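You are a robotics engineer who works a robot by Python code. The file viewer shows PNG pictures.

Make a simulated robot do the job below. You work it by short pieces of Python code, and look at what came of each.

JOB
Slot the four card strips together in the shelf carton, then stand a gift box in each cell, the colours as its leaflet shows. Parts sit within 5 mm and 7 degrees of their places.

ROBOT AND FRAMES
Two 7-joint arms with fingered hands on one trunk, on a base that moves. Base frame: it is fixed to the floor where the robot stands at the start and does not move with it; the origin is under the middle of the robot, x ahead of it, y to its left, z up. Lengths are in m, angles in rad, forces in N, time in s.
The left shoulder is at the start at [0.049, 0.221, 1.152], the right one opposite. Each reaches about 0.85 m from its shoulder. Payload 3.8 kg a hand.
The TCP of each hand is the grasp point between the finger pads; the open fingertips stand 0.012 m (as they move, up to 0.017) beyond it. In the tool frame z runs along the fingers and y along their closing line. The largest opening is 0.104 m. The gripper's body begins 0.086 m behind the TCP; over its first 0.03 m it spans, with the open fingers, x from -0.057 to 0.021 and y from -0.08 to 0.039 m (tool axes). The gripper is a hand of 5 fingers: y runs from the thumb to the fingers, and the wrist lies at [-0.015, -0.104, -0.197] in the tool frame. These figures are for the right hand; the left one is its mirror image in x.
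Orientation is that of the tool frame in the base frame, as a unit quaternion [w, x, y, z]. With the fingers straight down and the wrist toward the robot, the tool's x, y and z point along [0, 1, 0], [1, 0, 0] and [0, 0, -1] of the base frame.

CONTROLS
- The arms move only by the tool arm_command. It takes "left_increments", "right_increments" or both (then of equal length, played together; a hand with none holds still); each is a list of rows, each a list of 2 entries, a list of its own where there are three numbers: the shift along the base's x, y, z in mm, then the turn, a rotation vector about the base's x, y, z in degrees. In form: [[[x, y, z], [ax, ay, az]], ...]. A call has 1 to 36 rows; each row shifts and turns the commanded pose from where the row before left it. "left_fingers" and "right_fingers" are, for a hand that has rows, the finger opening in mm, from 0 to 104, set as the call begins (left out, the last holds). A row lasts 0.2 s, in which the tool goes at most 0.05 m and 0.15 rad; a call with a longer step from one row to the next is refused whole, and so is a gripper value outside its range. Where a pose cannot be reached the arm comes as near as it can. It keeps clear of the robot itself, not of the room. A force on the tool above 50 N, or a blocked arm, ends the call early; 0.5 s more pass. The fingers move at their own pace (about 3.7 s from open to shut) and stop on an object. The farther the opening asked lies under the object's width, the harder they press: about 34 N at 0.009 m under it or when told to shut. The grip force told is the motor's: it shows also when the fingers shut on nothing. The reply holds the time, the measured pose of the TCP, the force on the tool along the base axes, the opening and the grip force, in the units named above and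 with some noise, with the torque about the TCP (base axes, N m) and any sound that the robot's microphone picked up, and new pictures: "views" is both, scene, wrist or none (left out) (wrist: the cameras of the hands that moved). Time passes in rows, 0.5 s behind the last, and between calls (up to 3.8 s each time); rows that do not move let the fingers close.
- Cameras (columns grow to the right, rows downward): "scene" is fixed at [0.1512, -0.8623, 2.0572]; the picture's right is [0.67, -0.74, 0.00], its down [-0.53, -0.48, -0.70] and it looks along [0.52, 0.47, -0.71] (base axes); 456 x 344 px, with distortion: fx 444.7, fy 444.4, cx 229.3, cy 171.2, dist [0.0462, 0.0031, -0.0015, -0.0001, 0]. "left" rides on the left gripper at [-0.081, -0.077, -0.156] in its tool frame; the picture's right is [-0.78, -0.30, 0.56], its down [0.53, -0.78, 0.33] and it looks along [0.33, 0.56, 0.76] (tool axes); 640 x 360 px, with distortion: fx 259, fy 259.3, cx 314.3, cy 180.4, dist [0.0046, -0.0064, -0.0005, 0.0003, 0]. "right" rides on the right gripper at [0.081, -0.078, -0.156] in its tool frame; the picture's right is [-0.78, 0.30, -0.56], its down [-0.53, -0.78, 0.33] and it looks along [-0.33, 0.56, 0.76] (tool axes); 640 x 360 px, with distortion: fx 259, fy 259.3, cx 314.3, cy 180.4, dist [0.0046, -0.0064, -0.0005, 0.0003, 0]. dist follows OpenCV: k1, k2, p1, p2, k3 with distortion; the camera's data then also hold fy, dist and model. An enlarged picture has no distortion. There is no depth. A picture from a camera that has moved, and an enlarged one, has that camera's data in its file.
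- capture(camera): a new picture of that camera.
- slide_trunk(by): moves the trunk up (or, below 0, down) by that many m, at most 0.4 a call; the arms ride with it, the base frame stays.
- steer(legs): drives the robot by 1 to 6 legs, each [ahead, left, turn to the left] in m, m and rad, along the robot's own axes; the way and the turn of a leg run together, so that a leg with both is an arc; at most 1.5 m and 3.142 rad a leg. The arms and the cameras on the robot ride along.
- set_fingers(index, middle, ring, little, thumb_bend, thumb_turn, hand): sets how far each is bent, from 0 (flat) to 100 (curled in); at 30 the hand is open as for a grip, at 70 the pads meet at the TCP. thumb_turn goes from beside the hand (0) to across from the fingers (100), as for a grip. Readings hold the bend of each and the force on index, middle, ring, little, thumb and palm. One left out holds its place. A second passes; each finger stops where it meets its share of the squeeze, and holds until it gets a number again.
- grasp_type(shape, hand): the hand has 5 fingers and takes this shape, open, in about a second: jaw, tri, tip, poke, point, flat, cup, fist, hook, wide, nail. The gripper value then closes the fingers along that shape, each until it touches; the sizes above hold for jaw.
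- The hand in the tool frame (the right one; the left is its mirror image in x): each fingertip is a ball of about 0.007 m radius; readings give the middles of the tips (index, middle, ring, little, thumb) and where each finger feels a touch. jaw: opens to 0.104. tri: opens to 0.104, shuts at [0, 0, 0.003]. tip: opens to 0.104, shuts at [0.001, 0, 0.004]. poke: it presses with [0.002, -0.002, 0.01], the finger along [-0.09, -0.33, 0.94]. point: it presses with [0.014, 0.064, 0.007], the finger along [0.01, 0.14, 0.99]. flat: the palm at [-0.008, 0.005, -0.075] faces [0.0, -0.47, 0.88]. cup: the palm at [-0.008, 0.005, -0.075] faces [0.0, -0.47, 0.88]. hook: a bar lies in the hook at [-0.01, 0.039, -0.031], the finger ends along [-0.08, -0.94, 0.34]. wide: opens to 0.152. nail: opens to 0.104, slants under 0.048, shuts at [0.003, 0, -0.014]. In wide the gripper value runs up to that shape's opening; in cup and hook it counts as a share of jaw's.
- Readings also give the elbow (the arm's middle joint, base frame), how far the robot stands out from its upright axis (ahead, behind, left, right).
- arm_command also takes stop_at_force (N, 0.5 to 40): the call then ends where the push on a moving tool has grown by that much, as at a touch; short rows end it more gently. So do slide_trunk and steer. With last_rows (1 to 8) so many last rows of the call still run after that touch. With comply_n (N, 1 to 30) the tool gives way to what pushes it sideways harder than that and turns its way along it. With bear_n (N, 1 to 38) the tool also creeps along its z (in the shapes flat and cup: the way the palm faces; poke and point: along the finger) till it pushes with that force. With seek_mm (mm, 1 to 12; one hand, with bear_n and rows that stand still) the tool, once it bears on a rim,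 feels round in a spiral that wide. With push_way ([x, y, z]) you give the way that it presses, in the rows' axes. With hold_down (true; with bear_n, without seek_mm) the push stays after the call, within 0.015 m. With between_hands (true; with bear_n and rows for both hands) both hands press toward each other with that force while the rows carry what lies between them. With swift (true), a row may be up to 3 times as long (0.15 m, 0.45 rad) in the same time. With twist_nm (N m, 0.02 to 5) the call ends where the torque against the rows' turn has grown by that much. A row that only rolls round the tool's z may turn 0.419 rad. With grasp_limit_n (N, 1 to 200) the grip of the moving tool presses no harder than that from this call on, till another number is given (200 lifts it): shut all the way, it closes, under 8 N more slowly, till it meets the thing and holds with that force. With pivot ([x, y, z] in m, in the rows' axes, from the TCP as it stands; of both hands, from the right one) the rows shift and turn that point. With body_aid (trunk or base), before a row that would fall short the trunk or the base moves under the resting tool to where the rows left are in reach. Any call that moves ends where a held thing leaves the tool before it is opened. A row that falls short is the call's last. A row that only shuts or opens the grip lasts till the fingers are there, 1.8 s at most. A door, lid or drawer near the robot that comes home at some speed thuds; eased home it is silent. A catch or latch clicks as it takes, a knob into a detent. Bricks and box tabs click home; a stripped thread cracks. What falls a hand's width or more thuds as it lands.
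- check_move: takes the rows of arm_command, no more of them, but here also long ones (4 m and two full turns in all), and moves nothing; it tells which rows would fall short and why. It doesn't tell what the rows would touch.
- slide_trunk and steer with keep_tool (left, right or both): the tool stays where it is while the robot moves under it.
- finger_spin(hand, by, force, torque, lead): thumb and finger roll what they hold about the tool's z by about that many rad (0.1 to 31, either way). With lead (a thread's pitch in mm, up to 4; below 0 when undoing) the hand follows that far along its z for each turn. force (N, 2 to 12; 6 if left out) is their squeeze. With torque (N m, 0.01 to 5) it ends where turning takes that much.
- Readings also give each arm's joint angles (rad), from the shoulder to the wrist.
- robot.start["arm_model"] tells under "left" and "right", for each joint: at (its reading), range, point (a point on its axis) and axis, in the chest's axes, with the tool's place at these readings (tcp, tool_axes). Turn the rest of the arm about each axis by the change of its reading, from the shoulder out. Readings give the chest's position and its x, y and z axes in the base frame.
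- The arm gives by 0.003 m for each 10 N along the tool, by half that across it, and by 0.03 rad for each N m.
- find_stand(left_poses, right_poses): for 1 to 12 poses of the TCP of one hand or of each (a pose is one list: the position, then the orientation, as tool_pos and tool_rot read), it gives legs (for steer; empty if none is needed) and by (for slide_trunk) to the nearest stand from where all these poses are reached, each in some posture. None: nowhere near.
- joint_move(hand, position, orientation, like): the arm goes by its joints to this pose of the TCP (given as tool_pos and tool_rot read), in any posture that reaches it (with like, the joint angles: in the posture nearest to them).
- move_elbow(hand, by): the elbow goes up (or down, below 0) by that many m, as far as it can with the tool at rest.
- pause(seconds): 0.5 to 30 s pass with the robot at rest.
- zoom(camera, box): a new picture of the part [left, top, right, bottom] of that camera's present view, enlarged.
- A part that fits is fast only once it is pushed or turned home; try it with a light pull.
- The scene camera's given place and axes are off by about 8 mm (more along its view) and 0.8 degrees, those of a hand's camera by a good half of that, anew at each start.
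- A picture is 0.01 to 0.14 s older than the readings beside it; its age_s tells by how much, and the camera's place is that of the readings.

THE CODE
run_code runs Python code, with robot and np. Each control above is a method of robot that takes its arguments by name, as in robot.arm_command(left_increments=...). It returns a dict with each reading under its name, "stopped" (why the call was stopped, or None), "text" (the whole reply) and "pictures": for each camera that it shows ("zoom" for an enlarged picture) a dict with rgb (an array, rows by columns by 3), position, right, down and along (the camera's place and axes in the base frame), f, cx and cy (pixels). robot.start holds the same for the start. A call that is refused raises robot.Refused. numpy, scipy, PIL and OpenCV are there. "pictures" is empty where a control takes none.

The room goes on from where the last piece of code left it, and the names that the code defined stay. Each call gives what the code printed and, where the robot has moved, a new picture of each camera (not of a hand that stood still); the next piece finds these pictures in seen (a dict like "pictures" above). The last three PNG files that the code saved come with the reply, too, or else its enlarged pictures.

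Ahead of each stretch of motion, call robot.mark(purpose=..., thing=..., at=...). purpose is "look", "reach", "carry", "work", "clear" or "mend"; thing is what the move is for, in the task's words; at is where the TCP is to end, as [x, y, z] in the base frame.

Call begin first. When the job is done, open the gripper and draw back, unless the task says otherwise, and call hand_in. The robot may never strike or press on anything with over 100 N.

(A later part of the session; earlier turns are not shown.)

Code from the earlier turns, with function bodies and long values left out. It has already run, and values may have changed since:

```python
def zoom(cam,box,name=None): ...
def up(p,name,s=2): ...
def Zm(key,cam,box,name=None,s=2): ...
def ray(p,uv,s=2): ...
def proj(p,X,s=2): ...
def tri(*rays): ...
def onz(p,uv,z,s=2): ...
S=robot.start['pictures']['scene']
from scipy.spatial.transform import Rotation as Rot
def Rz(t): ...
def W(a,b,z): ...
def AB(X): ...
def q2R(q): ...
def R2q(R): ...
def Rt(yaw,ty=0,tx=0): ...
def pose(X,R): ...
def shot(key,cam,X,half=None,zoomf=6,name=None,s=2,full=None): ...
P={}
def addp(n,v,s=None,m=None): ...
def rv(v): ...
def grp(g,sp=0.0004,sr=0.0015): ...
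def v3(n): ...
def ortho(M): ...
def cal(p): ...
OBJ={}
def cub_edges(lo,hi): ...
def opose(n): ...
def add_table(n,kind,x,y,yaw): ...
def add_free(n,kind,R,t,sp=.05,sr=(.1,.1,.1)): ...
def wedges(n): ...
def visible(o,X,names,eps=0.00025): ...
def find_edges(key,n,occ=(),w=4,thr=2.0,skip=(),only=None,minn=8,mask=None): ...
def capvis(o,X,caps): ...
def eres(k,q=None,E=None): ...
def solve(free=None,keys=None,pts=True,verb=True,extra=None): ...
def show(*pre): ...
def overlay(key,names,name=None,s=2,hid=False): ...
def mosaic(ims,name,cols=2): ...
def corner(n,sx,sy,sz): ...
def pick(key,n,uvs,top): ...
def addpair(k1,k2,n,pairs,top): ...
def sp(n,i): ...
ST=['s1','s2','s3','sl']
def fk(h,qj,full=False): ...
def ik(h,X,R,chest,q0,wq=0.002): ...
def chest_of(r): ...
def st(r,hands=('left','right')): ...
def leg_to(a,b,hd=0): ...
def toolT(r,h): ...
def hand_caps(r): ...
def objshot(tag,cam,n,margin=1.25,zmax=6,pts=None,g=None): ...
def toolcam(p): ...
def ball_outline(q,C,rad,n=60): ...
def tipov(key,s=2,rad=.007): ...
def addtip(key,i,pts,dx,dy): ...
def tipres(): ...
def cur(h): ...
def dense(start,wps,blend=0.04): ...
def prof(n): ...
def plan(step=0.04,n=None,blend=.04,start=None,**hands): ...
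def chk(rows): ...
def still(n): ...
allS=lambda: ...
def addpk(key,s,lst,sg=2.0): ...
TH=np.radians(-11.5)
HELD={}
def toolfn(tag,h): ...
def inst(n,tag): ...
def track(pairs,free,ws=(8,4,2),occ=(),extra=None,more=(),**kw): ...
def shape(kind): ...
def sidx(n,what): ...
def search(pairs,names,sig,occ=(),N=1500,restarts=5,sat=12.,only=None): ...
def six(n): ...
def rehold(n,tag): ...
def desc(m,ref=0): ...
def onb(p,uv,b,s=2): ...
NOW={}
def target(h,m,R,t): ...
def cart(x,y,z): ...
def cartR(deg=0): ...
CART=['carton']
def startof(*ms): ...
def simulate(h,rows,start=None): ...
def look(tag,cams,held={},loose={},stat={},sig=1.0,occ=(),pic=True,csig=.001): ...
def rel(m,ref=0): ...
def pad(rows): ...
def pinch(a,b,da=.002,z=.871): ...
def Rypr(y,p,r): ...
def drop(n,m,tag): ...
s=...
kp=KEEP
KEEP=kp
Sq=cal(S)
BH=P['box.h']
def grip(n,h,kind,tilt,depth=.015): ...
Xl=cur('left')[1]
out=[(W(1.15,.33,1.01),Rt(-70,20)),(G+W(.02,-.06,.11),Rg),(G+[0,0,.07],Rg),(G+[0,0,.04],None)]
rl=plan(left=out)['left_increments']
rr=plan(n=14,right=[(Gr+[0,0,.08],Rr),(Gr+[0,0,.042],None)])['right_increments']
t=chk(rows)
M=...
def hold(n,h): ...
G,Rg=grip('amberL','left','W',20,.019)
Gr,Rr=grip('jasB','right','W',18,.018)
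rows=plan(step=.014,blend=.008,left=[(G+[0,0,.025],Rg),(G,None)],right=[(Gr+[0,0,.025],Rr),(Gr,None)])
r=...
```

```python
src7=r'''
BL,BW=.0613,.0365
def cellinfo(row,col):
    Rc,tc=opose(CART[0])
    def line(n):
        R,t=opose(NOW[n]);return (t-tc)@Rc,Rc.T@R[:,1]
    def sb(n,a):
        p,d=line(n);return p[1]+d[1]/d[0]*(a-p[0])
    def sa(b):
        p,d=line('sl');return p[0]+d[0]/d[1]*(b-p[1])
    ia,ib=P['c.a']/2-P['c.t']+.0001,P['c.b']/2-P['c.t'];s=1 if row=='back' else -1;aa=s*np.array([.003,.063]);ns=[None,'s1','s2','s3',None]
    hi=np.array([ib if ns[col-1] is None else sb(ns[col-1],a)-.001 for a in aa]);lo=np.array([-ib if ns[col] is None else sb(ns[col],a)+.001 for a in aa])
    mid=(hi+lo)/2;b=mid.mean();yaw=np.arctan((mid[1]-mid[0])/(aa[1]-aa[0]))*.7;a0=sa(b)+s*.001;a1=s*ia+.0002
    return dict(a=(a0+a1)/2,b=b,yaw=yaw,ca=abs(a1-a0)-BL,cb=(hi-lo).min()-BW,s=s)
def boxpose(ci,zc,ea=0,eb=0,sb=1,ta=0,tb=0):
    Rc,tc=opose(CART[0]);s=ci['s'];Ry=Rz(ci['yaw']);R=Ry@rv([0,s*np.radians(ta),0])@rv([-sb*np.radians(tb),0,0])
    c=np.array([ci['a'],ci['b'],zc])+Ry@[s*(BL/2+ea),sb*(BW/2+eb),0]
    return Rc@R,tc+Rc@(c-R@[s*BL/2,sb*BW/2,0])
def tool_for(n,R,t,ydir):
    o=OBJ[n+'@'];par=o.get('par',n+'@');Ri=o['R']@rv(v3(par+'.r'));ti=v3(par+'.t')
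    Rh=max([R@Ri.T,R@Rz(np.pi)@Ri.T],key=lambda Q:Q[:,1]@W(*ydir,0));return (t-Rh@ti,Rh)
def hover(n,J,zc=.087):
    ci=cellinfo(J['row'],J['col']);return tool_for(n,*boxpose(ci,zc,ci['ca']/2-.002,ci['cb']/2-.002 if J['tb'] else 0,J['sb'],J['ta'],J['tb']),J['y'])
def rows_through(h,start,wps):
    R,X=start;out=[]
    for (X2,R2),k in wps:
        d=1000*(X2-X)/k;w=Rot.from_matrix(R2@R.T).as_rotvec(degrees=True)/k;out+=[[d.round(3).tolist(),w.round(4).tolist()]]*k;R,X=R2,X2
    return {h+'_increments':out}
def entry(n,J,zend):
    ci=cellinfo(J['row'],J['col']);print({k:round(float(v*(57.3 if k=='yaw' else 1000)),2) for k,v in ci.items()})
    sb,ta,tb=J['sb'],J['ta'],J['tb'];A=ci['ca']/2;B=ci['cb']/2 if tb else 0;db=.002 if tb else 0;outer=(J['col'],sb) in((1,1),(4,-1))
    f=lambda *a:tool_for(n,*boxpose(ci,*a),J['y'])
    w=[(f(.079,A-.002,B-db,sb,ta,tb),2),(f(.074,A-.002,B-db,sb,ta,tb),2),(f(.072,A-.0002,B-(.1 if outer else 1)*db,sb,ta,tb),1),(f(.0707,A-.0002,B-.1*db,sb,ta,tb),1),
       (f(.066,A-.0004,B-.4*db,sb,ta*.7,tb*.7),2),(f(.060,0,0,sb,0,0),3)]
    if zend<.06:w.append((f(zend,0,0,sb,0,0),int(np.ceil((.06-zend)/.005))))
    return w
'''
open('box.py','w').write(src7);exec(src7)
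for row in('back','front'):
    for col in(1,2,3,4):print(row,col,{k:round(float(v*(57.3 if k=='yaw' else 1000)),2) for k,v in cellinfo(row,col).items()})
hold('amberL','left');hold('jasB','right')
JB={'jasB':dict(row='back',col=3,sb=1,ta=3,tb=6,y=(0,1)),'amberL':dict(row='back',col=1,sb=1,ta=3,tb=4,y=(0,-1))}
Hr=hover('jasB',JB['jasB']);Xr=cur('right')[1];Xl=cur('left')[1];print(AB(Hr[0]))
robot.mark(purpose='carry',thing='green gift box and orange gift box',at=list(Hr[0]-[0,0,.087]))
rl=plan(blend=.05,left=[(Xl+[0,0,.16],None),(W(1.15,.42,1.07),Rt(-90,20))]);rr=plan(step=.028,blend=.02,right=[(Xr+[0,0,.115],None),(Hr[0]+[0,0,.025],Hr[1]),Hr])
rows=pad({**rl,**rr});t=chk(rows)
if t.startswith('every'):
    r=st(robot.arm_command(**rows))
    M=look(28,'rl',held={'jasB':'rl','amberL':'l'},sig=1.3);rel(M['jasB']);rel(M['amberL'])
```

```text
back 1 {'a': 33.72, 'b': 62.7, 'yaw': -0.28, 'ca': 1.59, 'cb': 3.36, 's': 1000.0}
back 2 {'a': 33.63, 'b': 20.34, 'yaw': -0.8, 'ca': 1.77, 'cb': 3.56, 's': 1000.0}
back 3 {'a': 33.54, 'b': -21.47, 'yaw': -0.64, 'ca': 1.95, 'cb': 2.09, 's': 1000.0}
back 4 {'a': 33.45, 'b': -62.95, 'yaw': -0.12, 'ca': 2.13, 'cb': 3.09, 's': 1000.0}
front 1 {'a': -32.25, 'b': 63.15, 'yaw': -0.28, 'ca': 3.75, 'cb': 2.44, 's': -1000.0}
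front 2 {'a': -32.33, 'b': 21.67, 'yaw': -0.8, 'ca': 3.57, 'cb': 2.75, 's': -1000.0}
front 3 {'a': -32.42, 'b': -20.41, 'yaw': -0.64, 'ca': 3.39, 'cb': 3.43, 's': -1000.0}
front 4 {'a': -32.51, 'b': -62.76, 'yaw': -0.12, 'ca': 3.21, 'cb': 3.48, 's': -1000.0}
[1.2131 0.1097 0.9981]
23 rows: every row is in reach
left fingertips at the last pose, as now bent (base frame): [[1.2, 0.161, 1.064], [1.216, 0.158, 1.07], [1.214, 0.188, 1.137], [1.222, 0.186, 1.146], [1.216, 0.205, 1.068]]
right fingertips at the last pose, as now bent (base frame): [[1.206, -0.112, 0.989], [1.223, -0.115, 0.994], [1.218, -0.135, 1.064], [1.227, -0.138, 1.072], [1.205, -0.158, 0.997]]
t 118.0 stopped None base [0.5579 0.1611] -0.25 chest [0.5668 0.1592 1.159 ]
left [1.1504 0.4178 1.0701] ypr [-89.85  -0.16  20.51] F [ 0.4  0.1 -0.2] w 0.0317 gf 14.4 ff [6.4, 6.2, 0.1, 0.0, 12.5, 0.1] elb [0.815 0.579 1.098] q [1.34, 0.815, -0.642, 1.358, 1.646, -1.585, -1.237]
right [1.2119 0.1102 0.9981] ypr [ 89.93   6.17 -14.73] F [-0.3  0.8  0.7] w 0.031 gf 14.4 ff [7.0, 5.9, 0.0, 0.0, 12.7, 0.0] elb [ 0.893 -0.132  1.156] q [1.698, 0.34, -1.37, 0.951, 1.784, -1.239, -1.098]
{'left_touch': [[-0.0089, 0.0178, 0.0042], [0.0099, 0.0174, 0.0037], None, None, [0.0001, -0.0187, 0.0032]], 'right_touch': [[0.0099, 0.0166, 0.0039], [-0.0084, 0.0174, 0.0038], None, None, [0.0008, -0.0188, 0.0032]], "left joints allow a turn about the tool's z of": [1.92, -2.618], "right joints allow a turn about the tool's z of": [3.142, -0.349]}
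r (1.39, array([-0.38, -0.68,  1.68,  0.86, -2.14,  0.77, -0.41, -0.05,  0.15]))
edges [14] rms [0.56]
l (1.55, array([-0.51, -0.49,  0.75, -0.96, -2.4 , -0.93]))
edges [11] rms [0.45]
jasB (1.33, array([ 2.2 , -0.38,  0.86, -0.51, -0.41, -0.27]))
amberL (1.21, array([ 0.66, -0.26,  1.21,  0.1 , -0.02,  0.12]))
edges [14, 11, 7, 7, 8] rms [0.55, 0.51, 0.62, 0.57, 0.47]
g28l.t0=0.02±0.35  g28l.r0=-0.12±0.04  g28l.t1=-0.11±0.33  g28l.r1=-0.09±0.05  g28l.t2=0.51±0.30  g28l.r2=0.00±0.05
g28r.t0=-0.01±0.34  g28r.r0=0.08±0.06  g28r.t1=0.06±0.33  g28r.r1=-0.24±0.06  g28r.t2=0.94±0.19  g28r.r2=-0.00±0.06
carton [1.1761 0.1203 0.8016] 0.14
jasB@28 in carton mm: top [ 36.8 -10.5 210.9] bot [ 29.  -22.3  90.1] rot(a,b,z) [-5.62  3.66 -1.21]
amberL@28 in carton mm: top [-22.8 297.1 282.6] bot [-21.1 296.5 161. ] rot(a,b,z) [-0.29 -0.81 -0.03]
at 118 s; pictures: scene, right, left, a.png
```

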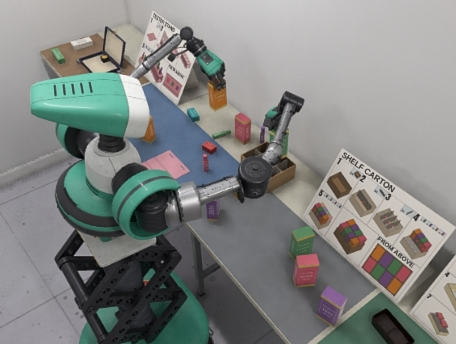

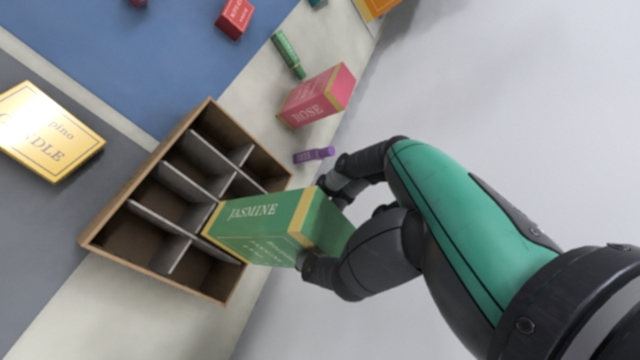

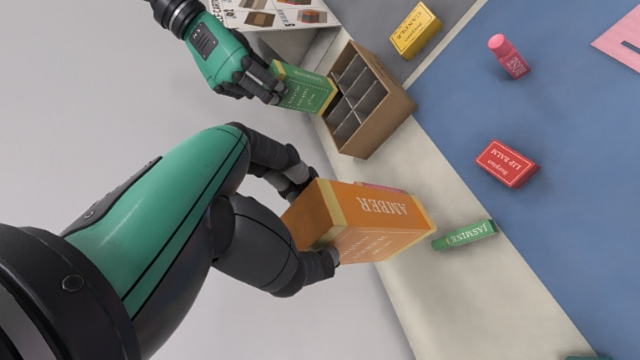

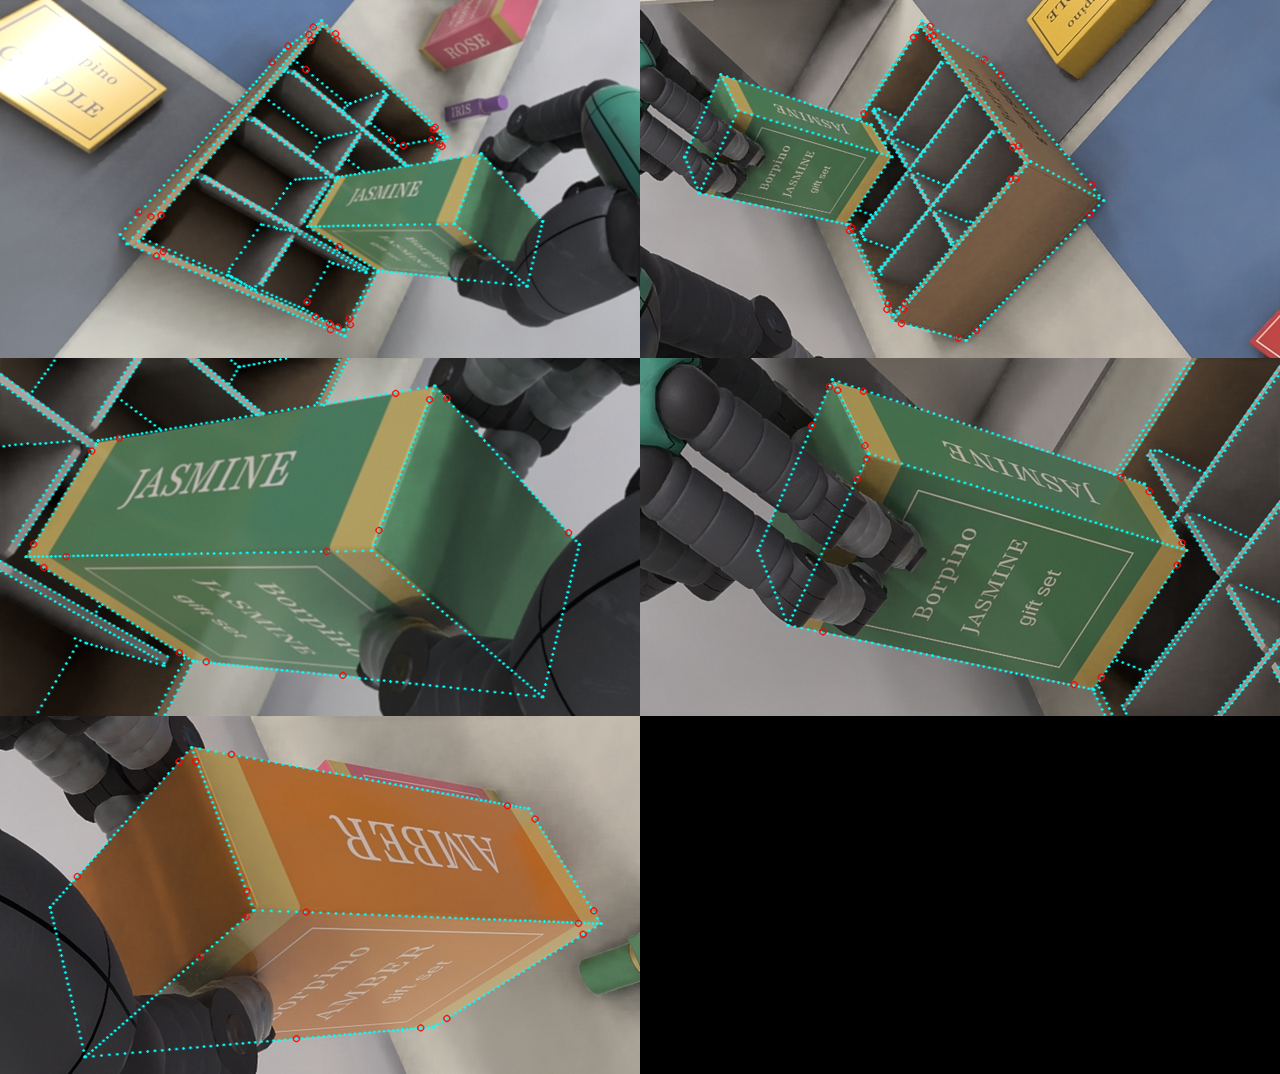

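```python
def insert(n,zend=.0032,f=3.5):
    h=HELD[n];w=entry(n,JB[n],zend);rows=rows_through(h,OBJ[M[n]]['T'](),w);t=robot.check_move(**rows)['text']
    if not t.startswith('every'): print(t);return None
    return st(robot.arm_command(**rows,stop_at_force=f),[h])
r=insert('jasB')
M=look(29,'lr',held={'jasB':'rl'},loose={n:'l' for n in ST},csig=.0015);rel(M['jasB']);rel(M['sl']);[rel(M[n],-90) for n in ST[:3]]
```

```text
{'a': 33.58, 'b': -21.79, 'yaw': -0.67, 'ca': 1.88, 'cb': 2.1, 's': 1000.0}
t 123.1 stopped None base [0.5579 0.1611] -0.25 chest [0.5666 0.1592 1.1589]
right [1.2096 0.0987 0.9137] ypr [ 90.07   0.92 -18.6 ] F [0.4 0.3 0. ] w 0.0311 gf 13.8 ff [6.4, 7.2, 0.1, 0.0, 13.7, 0.0] elb [ 0.876 -0.17   1.108] q [1.531, 0.469, -1.403, 1.1, 1.803, -0.995, -1.19]
{'left_touch': [[-0.0097, 0.0172, 0.0043], [0.0097, 0.0187, 0.0036], None, None, [0.0001, -0.0194, 0.0029]], 'right_touch': [[0.009, 0.0169, 0.0045], [-0.0091, 0.0173, 0.0027], None, None, [0.0, -0.0201, 0.0035]], "right joints allow a turn about the tool's z of": [3.491, -0.698]}
l (1.54, array([-0.22, -0.12,  0.86, -0.95, -2.08, -0.22,  0.4 ,  0.12,  0.04]))
edges [12] rms [0.43]
r (1.38, array([ 1.02,  1.85,  0.14,  0.47, -3.64,  0.24]))
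edges [14] rms [0.67]
s1 (1.9, array([ 0.35, -0.08, -0.77, -0.84, -0.2 ,  0.31]))
s2 (1.49, array([ 0.71, -0.06, -0.41, -0.81, -0.95,  0.26]))
s3 (2.3, array([-0.39,  0.4 , -0.13,  0.01, -0.02,  0.04]))
sl (1.54, array([ 0.5 ,  0.03, -0.31,  0.18,  0.56,  0.04]))
jasB (1.18, array([-0.19, -1.28, -0.26,  0.89, -0.36,  0.77]))
edges [12, 13, 3, 3, 2, 12, 5, 6] rms [0.5, 0.53, 0.16, 0.18, 0.11, 0.09, 0.52, 0.81]
g29l.t0=-0.34±0.35  g29l.r0=-0.15±0.04  g29l.t1=-0.28±0.33  g29l.r1=-0.13±0.06  g29l.t2=0.34±0.33  g29l.r2=-0.06±0.05
g29r.t0=0.38±0.34  g29r.r0=-0.03±0.06  g29r.t1=0.48±0.32  g29r.r1=-0.15±0.06  g29r.t2=0.12±0.22  g29r.r2=-0.05±0.06
carton [1.176  0.1196 0.8016] 0.16
jasB@29 in carton mm: top [ 34.7 -22.1 126.1] bot [ 34.2 -24.6   4.5] rot(a,b,z) [-1.18  0.21  0.14]
sl~29_ in carton mm: top [ 1.2 -0.3 73. ] bot [ 0.4 -0.3  3.1] rot(a,b,z) [-0.    0.65 -0.34]
s1~29_ in carton mm: top [ 1.1 41.4 73. ] bot [ 1.1 41.4  3.1] rot(a,b,z) [ 0.01  0.   -0.37]
s2~29_ in carton mm: top [ 0.7 -0.6 73. ] bot [ 0.7 -0.6  3.1] rot(a,b,z) [ 0.01  0.   -1.05]
s3~29_ in carton mm: top [  0.3 -42.5  73. ] bot [  0.3 -42.6   3.1] rot(a,b,z) [-0.06  0.   -0.15]
at 123 s; pictures: scene, right, a.png
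```

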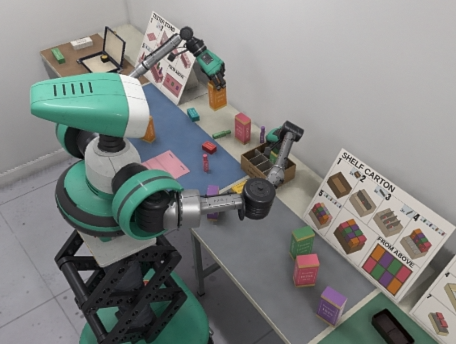

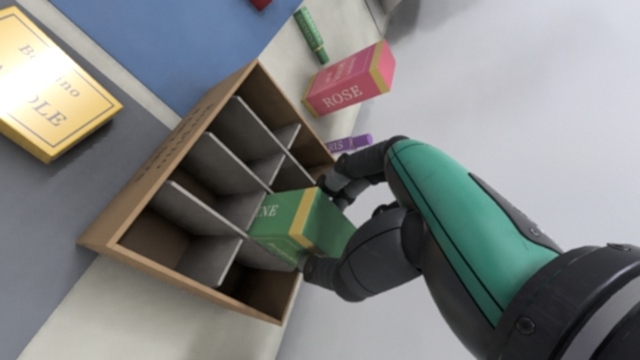

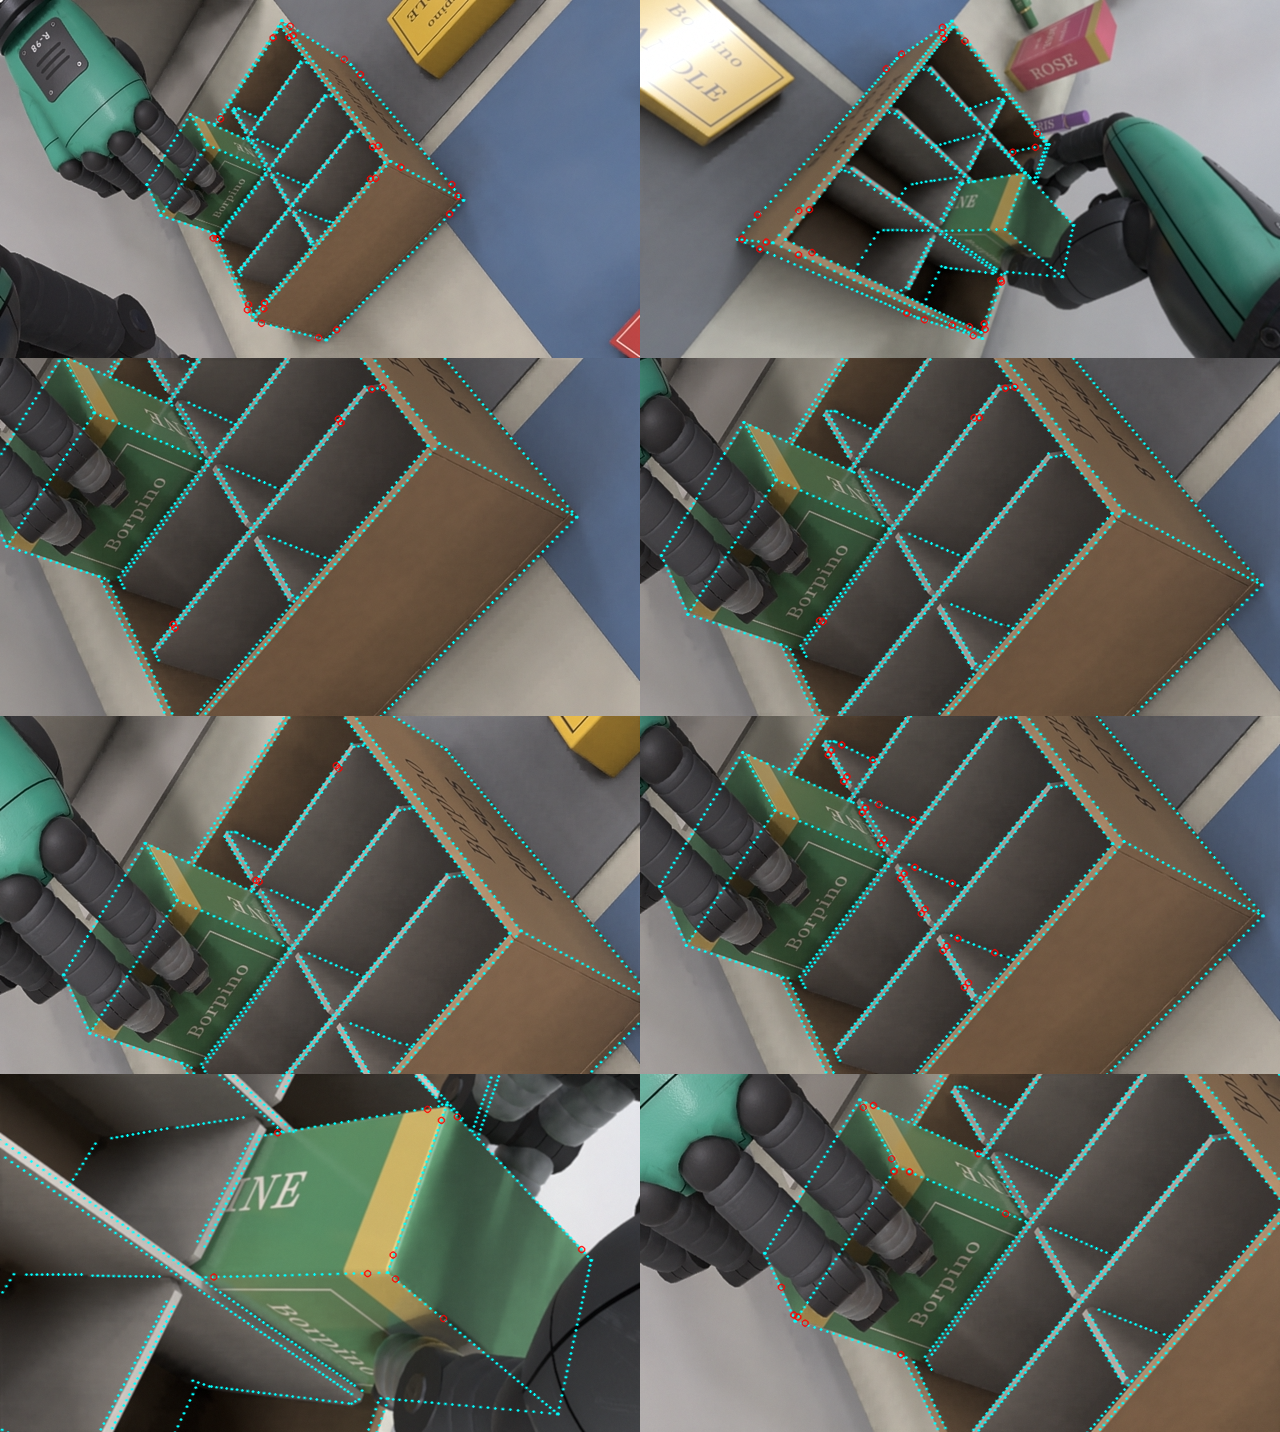

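```python
def put(n,tag):
    J=JB[n];ci=cellinfo(J['row'],J['col']);R,t=boxpose(ci,.003);add_free(f'{n}~{tag}d_','box',R,t,.003,(.02,.02,.03));NOW[n]=f'{n}~{tag}d_';HELD.pop(n,None)
Xr=cur('right')[1];put('jasB',29)
robot.mark(purpose='clear',thing='green gift box',at=list(Xr+[0,0,.08]))
r=st(robot.arm_command(right_increments=still(2),right_fingers=56),['right'])
Gr,Rr=grip('irisR','right','L',0,.016);Hl=hover('amberL',JB['amberL'])
outr=[(Xr+[0,0,.085],None),(W(1.06,-.10,1.01),Rt(20)),(Gr+[0,0,.10],Rr),(Gr+[0,0,.042],None)]
t=chk(plan(n=36,right=outr+[(Gr,None),(Gr+[0,0,.16],None),(W(1.05,-.1,1.07),Rt(-20)),(W(1.21,.14,1.06),Rt(0)),(W(1.21,.14,.91),None)]))
rr=plan(right=outr);print(simulate('right',rr)[::4])
rows=pad({**rr,'left_increments':still(9)+plan(step=.03,left=[(Hl[0]+[0,0,.065],Hl[1]),Hl])['left_increments']});t2=chk(rows)
```

```text
t 124.8 stopped None base [0.5579 0.1611] -0.25 chest [0.567  0.1591 1.1589]
right [1.21   0.0988 0.9132] ypr [ 90.18   0.92 -18.83] F [ 0.2 -0.2  0.5] w 0.0565 gf 0.2 ff [0.0, 0.1, 0.0, 0.1, 0.2, 0.0] elb [ 0.876 -0.17   1.108] q [1.529, 0.468, -1.401, 1.1, 1.801, -0.995, -1.19]
{'left_mean force': [-0.08, -0.19, -0.45], 'left_touch': [[-0.0107, 0.0173, 0.0041], [0.0095, 0.0169, 0.0043], None, None, [-0.0001, -0.0194, 0.0031]], 'right_mean force': [0.15, -0.16, 0.15], "right joints allow a turn about the tool's z of": [3.491, -0.698]}
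36 rows: every row is in reach
right fingertips at the last pose, as now bent (base frame): [[1.25, -0.101, 0.905], [1.247, -0.119, 0.905], [1.202, -0.126, 0.964], [1.199, -0.138, 0.971], [1.178, -0.097, 0.906]]
[[ 1.21  0.1   0.92  1.54  0.47 -1.4   1.11  1.8  -1.01 -1.18  0.    0.88 -0.17  1.12]
 [ 1.19  0.07  1.    1.66  0.63 -1.39  1.33  1.77 -1.05 -0.86  0.    0.86 -0.21  1.15]
 [ 1.13 -0.    1.    1.7   0.98 -1.44  1.73  1.58 -0.99 -0.23  0.    0.79 -0.29  1.16]
 [ 1.08 -0.08  1.01  1.73  1.26 -1.44  1.99  1.43 -1.07  0.28  0.    0.72 -0.33  1.16]
 [ 1.03 -0.17  1.01  1.74  1.53 -1.44  2.14  1.28 -1.18  0.65  0.    0.65 -0.35  1.16]
 [ 1.   -0.27  1.01  1.74  1.72 -1.43  2.16  1.15 -1.32  0.94  0.    0.59 -0.35  1.16]
 [ 0.96 -0.38  1.01  1.73  1.82 -1.43  2.06  1.05 -1.46  1.17  0.    0.56 -0.35  1.16]
 [ 0.93 -0.46  0.99  1.69  1.83 -1.48  1.89  0.97 -1.52  1.37  0.    0.56 -0.35  1.16]]
31 rows: every row is in reach
left fingertips at the last pose, as now bent (base frame): [[1.213, -0.075, 0.995], [1.231, -0.078, 1.0], [1.232, -0.047, 1.07], [1.242, -0.047, 1.078], [1.231, -0.031, 0.995]]
right fingertips at the last pose, as now bent (base frame): [[0.829, -0.668, 0.949], [0.811, -0.669, 0.949], [0.793, -0.628, 1.008], [0.781, -0.627, 1.015], [0.816, -0.597, 0.949]]
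at 125 s; pictures: scene, right
```

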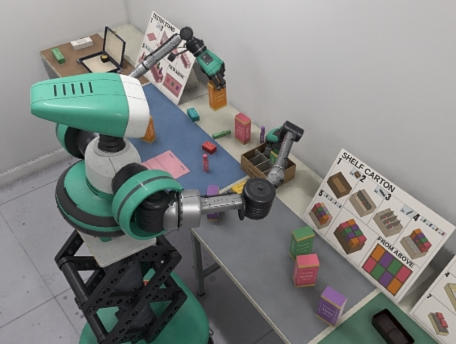

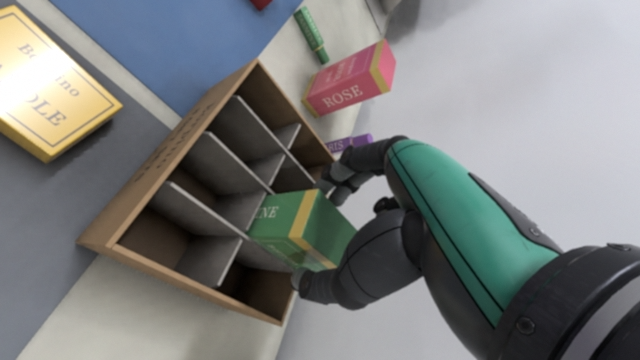

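```python
robot.mark(purpose='carry',thing='orange gift box',at=list(Hl[0]-[0,0,.087]))
r=st(robot.arm_command(**rows,right_fingers=80))
NOW['irisR']='irisR'
M=look(30,'ls',held={'amberL':'ls'},loose={'irisR':'r','s1':'ls','sl':'ls'},sig=1.2);rel(M['amberL']);rel(M['sl']);rel(M['s1'],-90);desc(M['irisR'],104.6)
```

```text
t 131.4 stopped None base [0.5579 0.1611] -0.25 chest [0.5673 0.1588 1.1561]
left [1.2114 0.191  1.0002] ypr [-89.96  -3.8   16.56] F [-0.7  0.2 -0.9] w 0.0311 gf 14.0 ff [7.0, 6.0, 0.0, 0.1, 12.8, 0.0] elb [0.885 0.445 1.087] q [1.421, 0.302, -0.866, 1.038, 1.466, -1.323, -1.103]
right [ 0.9288 -0.4585  0.9533] ypr [-75.41  -0.12   0.23] F [-0.1  0.2 -0.9] w 0.079 gf 0.0 ff [0.1, 0.1, 0.1, 0.0, 0.1, 0.0] elb [ 0.56  -0.354  1.155] q [1.662, 1.838, -1.536, 1.902, 0.941, -1.445, 1.426]
{'left_touch': [[-0.0089, 0.017, 0.0044], [0.0087, 0.0174, 0.0037], None, None, [0.0001, -0.0198, 0.0022]], "left joints allow a turn about the tool's z of": [0.524, -3.316], "right joints allow a turn about the tool's z of": [1.047, -3.142]}
l (1.55, array([-0.29,  0.1 ,  0.52, -0.89, -2.04, -0.38,  0.66,  0.02, -0.02]))
edges [11] rms [0.56]
irisR (1.09, array([ 0.22, -0.01, -0.29,  0.11]))
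s1 (1.78, array([ 0.19,  0.84,  4.6 , -1.73,  0.85, -0.24]))
sl (1.49, array([ 0.2 , -0.04,  1.77,  0.57,  0.38,  0.01]))
amberL (1.41, array([-0.62,  0.05, -1.58, -1.49, -0.18,  0.43]))
edges [11, 14, 9, 5, 2, 13, 10, 7, 8] rms [0.55, 0.32, 0.47, 0.42, 0.54, 0.1, 0.38, 0.67, 0.49]
g30l.t0=0.22±0.24  g30l.r0=-0.00±0.05  g30l.t1=0.87±0.22  g30l.r1=-0.16±0.05  g30l.t2=0.61±0.19  g30l.r2=0.02±0.05
g30r.t0=0.00±0.40  g30r.r0=0.01±0.05  g30r.t1=-0.00±0.40  g30r.r1=0.05±0.06  g30r.t2=0.12±0.22  g30r.r2=0.00±0.09
carton [1.1767 0.121  0.8016] 0.12
amberL@30 in carton mm: top [ 36.7  73.5 213.8] bot [30.2 63.7 92.7] rot(a,b,z) [-4.6  3.1  0.2]
sl~30_ in carton mm: top [ 1.2 -0.5 73.1] bot [ 0.4 -0.5  3.2] rot(a,b,z) [-0.01  0.65 -0.3 ]
s1~30_ in carton mm: top [ 0.8 41.7 73.2] bot [ 0.8 41.8  3.3] rot(a,b,z) [ 0.09  0.03 -0.57]
irisR~30_ top [ 0.9292 -0.4589  0.9232] bot [ 0.9292 -0.4589  0.8016] rot(a,b,z) [ 0.    0.   -0.16]
at 131 s; pictures: scene, right, left, a.png
```

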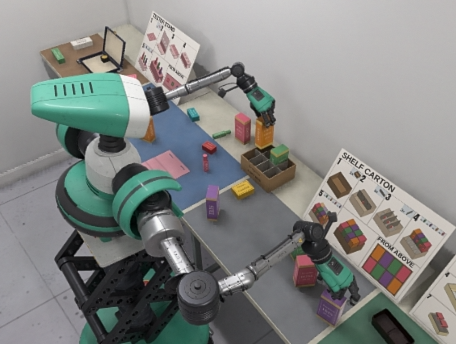

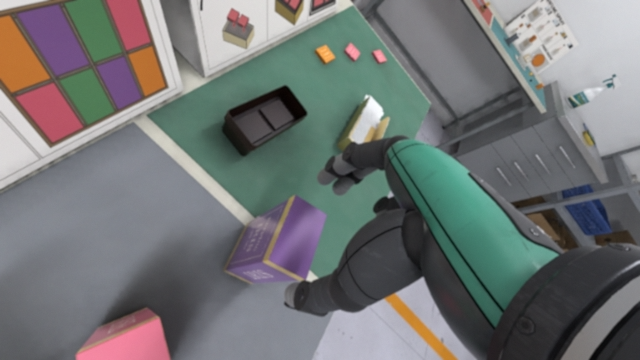

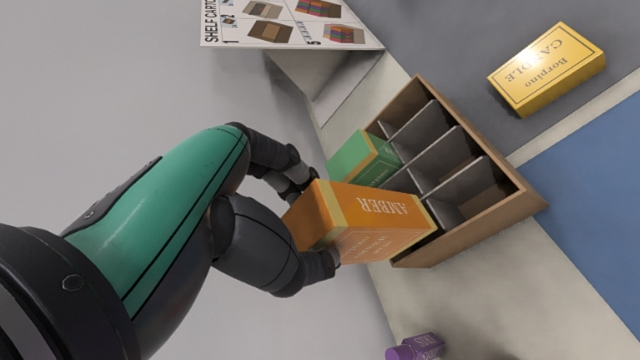

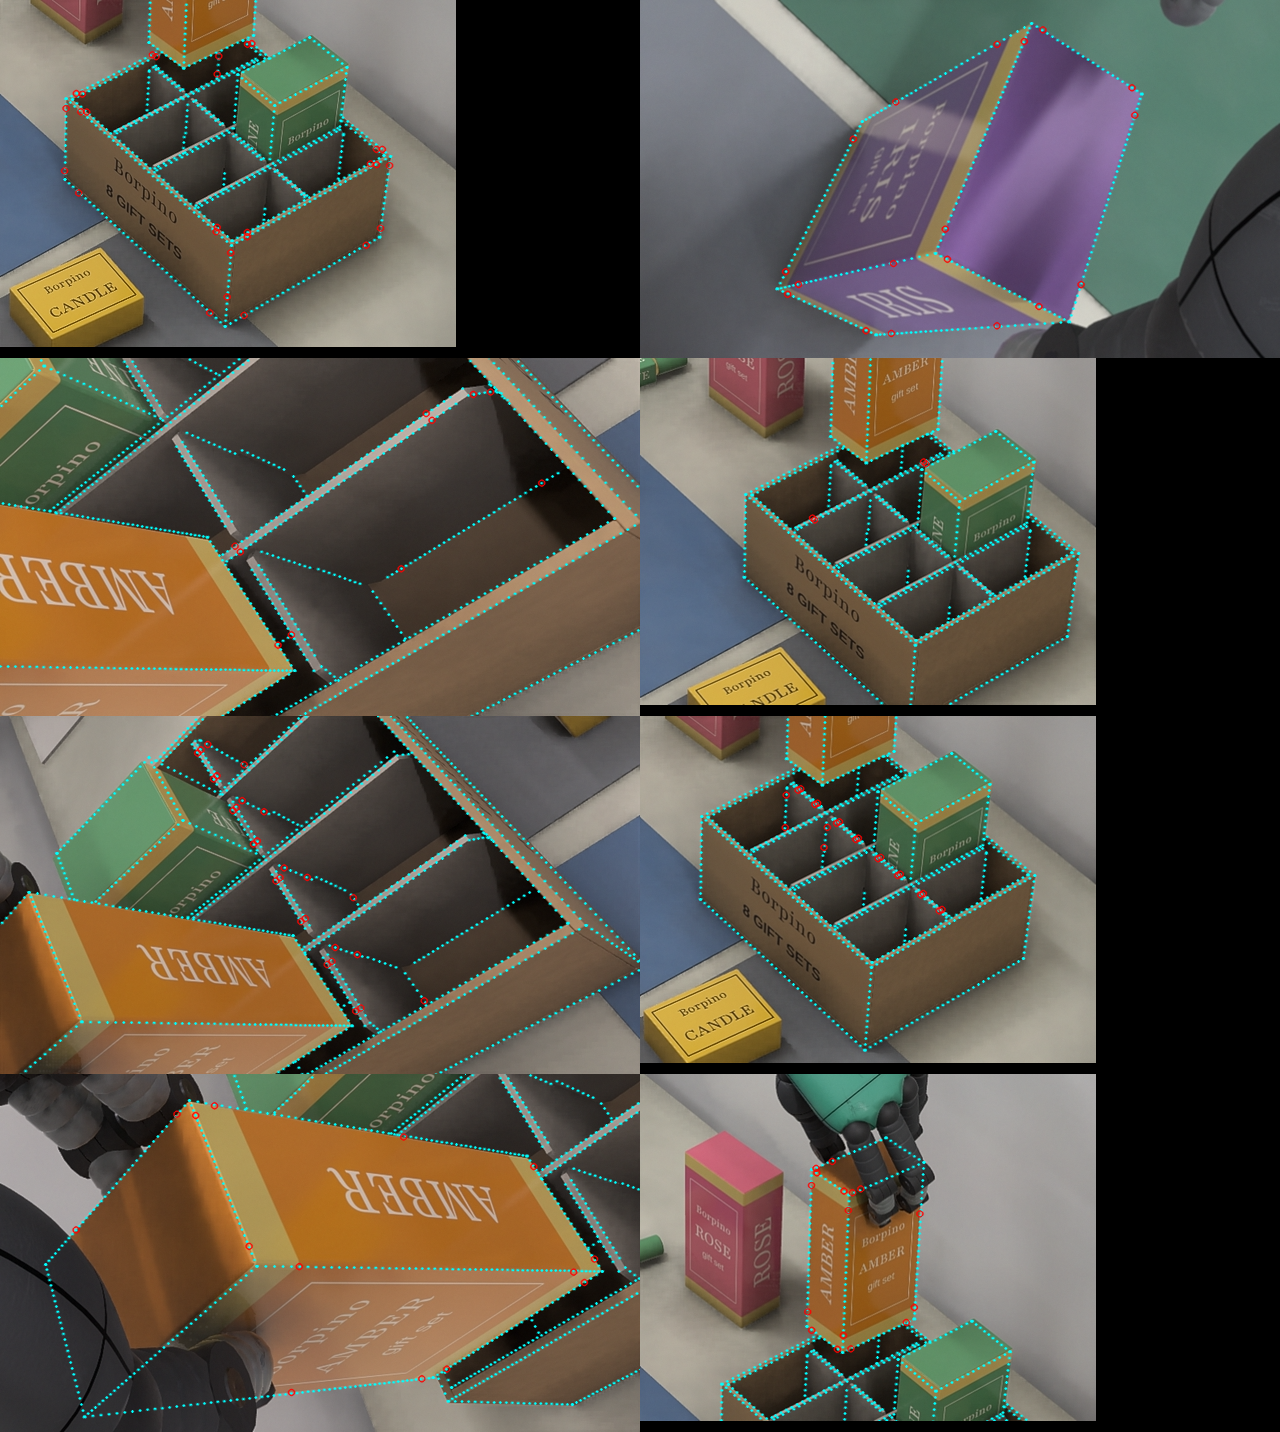

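```python
r=insert('amberL',zend=.0028)
M=look(31,'ls',held={'amberL':'ls'},csig=.0012);rel(M['amberL'])
```

```text
{'a': 33.86, 'b': 62.6, 'yaw': -0.2, 'ca': 1.31, 'cb': 3.66, 's': 1000.0}
t 136.4 stopped None base [0.5579 0.1611] -0.25 chest [0.5671 0.1588 1.1561]
left [1.2089 0.1821 0.9111] ypr [-90.39   0.66  19.61] F [ 0.3 -0.3  0.5] w 0.0303 gf 14.2 ff [6.6, 6.0, 0.1, 0.0, 12.4, 0.0] elb [0.877 0.44  1.049] q [1.285, 0.297, -0.93, 1.082, 1.353, -1.187, -1.147]
{'left_touch': [[-0.0095, 0.0173, 0.0037], [0.0088, 0.0171, 0.0042], None, None, [0.0005, -0.0206, 0.0026]], "left joints allow a turn about the tool's z of": [0.524, -3.316]}
l (1.56, array([ 0.41, -0.02,  2.35, -1.09, -1.99,  0.17, -0.24, -1.  ,  0.01]))
edges [11] rms [0.61]
amberL (1.24, array([-0.97, -1.35, -0.98,  0.63,  0.86, -0.23]))
edges [10, 13, 5, 5] rms [0.5, 0.32, 0.4, 0.51]
g31l.t0=0.71±0.22  g31l.r0=-0.04±0.06  g31l.t1=0.73±0.20  g31l.r1=-0.26±0.07  g31l.t2=1.05±0.23  g31l.r2=-0.00±0.05
carton [1.1768 0.121  0.8016] 0.04
amberL@31 in carton mm: top [ 35.2  63.  125.2] bot [33.3 63.4  3.6] rot(a,b,z) [ 0.17  0.86 -0.69]
at 136 s; pictures: scene, left, a.png
```

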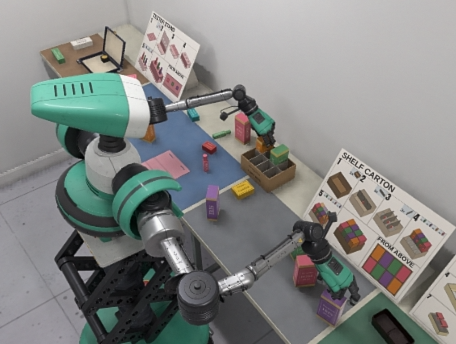

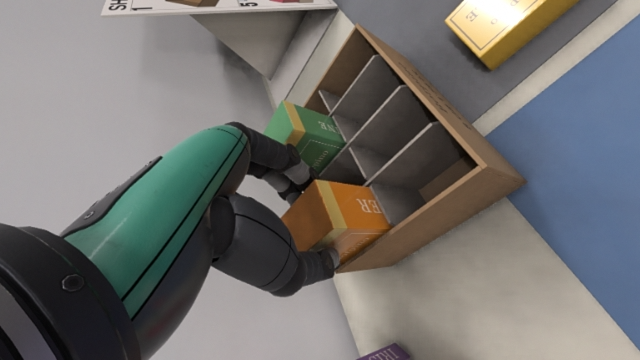

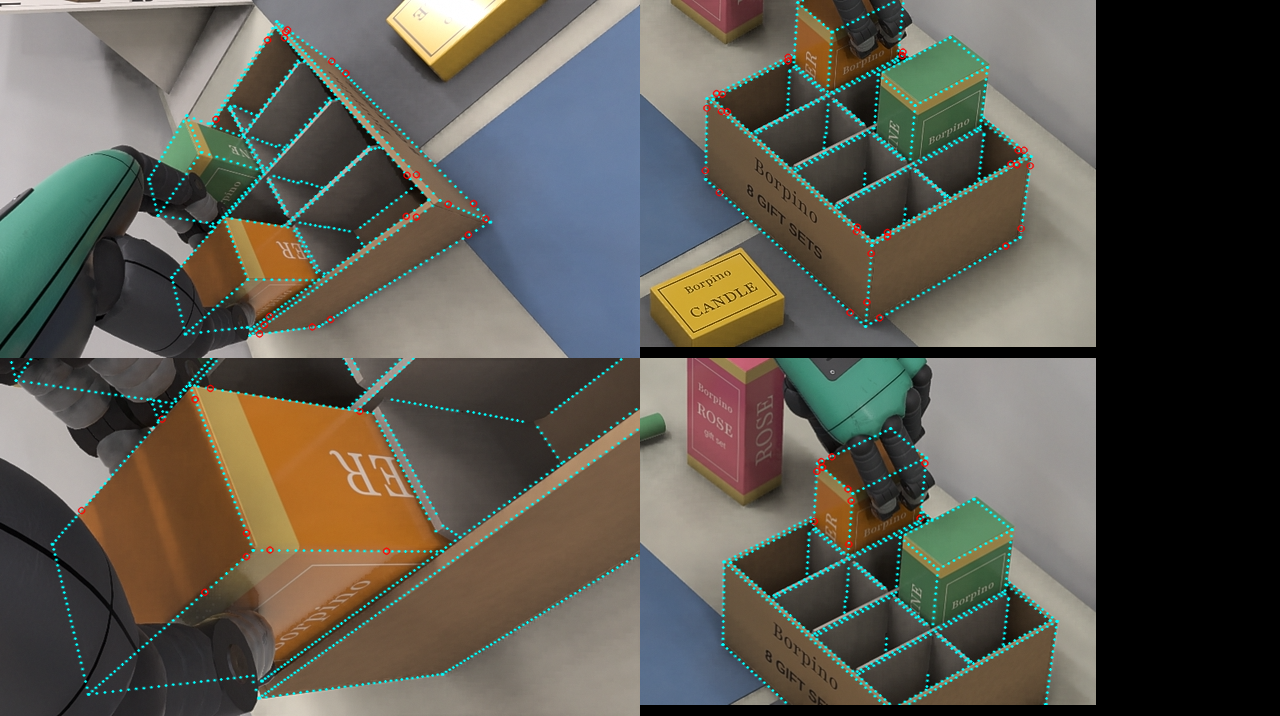

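```python
put('amberL',31);Xl=cur('left')[1]
robot.mark(purpose='clear',thing='orange gift box',at=list(Xl+[0,0,.08]))
r=st(robot.arm_command(left_increments=still(2),left_fingers=52),['left'])
G,Rg=grip('roseB','left','W',18,.019);Gr,Rr=grip('irisR','right','L',0,.016)
robot.mark(purpose='reach',thing='purple gift box and pink gift box',at=list(Gr))
rows=pad({**plan(blend=.03,left=[(Xl+[0,0,.075],None),(G+[0,0,.08],Rg),(G+[0,0,.042],None)]),**plan(step=.012,blend=.008,right=[(Gr+[0,0,.025],Rr),(Gr,None)])});t=chk(rows)
if t.startswith('every'):
    r=st(robot.arm_command(**rows))
    NOW['roseB']='roseB';M=look(32,'',loose={'roseB':'l'});desc(M['roseB'],93.8)
```

```text
t 138.2 stopped None base [0.5579 0.1611] -0.25 chest [0.5671 0.1589 1.1561]
left [1.21   0.18   0.9102] ypr [-90.61   0.69  19.5 ] F [-0.5 -0.1  0.1] w 0.0517 gf 0.1 ff [0.0, 0.1, 0.0, 0.0, 0.0, 0.0] elb [0.875 0.442 1.048] q [1.283, 0.297, -0.932, 1.084, 1.351, -1.187, -1.145]
{'left_mean force': [0.14, -0.16, 0.23], 'right_mean force': [-0.18, -0.01, -0.12], "left joints allow a turn about the tool's z of": [0.524, -3.316]}
20 rows: every row is in reach
left fingertips at the last pose, as now bent (base frame): [[1.298, 0.079, 0.943], [1.3, 0.096, 0.949], [1.26, 0.098, 1.011], [1.26, 0.107, 1.02], [1.233, 0.096, 0.947]]
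right fingertips at the last pose, as now bent (base frame): [[0.83, -0.681, 0.906], [0.813, -0.682, 0.906], [0.794, -0.629, 0.965], [0.782, -0.628, 0.972], [0.816, -0.587, 0.907]]
t 142.7 stopped None base [0.5579 0.1612] -0.25 chest [0.5669 0.1588 1.1564]
left [1.2227 0.3425 0.9508] ypr [ 3.63  0.12 18.28] F [ 0.  -0.5 -0.3] w 0.0517 gf 0.1 ff [0.0, 0.0, 0.1, 0.0, 0.0, 0.1] elb [0.868 0.484 1.068] q [1.346, 0.452, -1.038, 1.34, 0.506, -1.545, 0.621]
right [ 0.93   -0.458   0.9115] ypr [-75.87  -0.23   0.22] F [-0.6  0.3 -0.1] w 0.079 gf 0.0 ff [0.0, 0.1, 0.0, 0.0, 0.1, 0.0] elb [ 0.56  -0.353  1.154] q [1.602, 1.82, -1.611, 1.885, 0.899, -1.346, 1.511]
{"left joints allow a turn about the tool's z of": [1.396, -1.222], "right joints allow a turn about the tool's z of": [2.094, -3.665]}
roseB (1.29, array([-0.26, -0.28, -0.4 ,  2.01]))
edges [9] rms [0.66]
g32l.t0=0.00±0.40  g32l.r0=0.09±0.05  g32l.t1=0.00±0.40  g32l.r1=0.04±0.05  g32l.t2=0.99±0.20  g32l.r2=-0.00±0.09
roseB~32_ top [1.2211 0.3414 0.9232] bot [1.2211 0.3414 0.8016] rot(a,b,z) [ 0.    0.   -0.46]
at 143 s; pictures: scene, right, left, a.png
```

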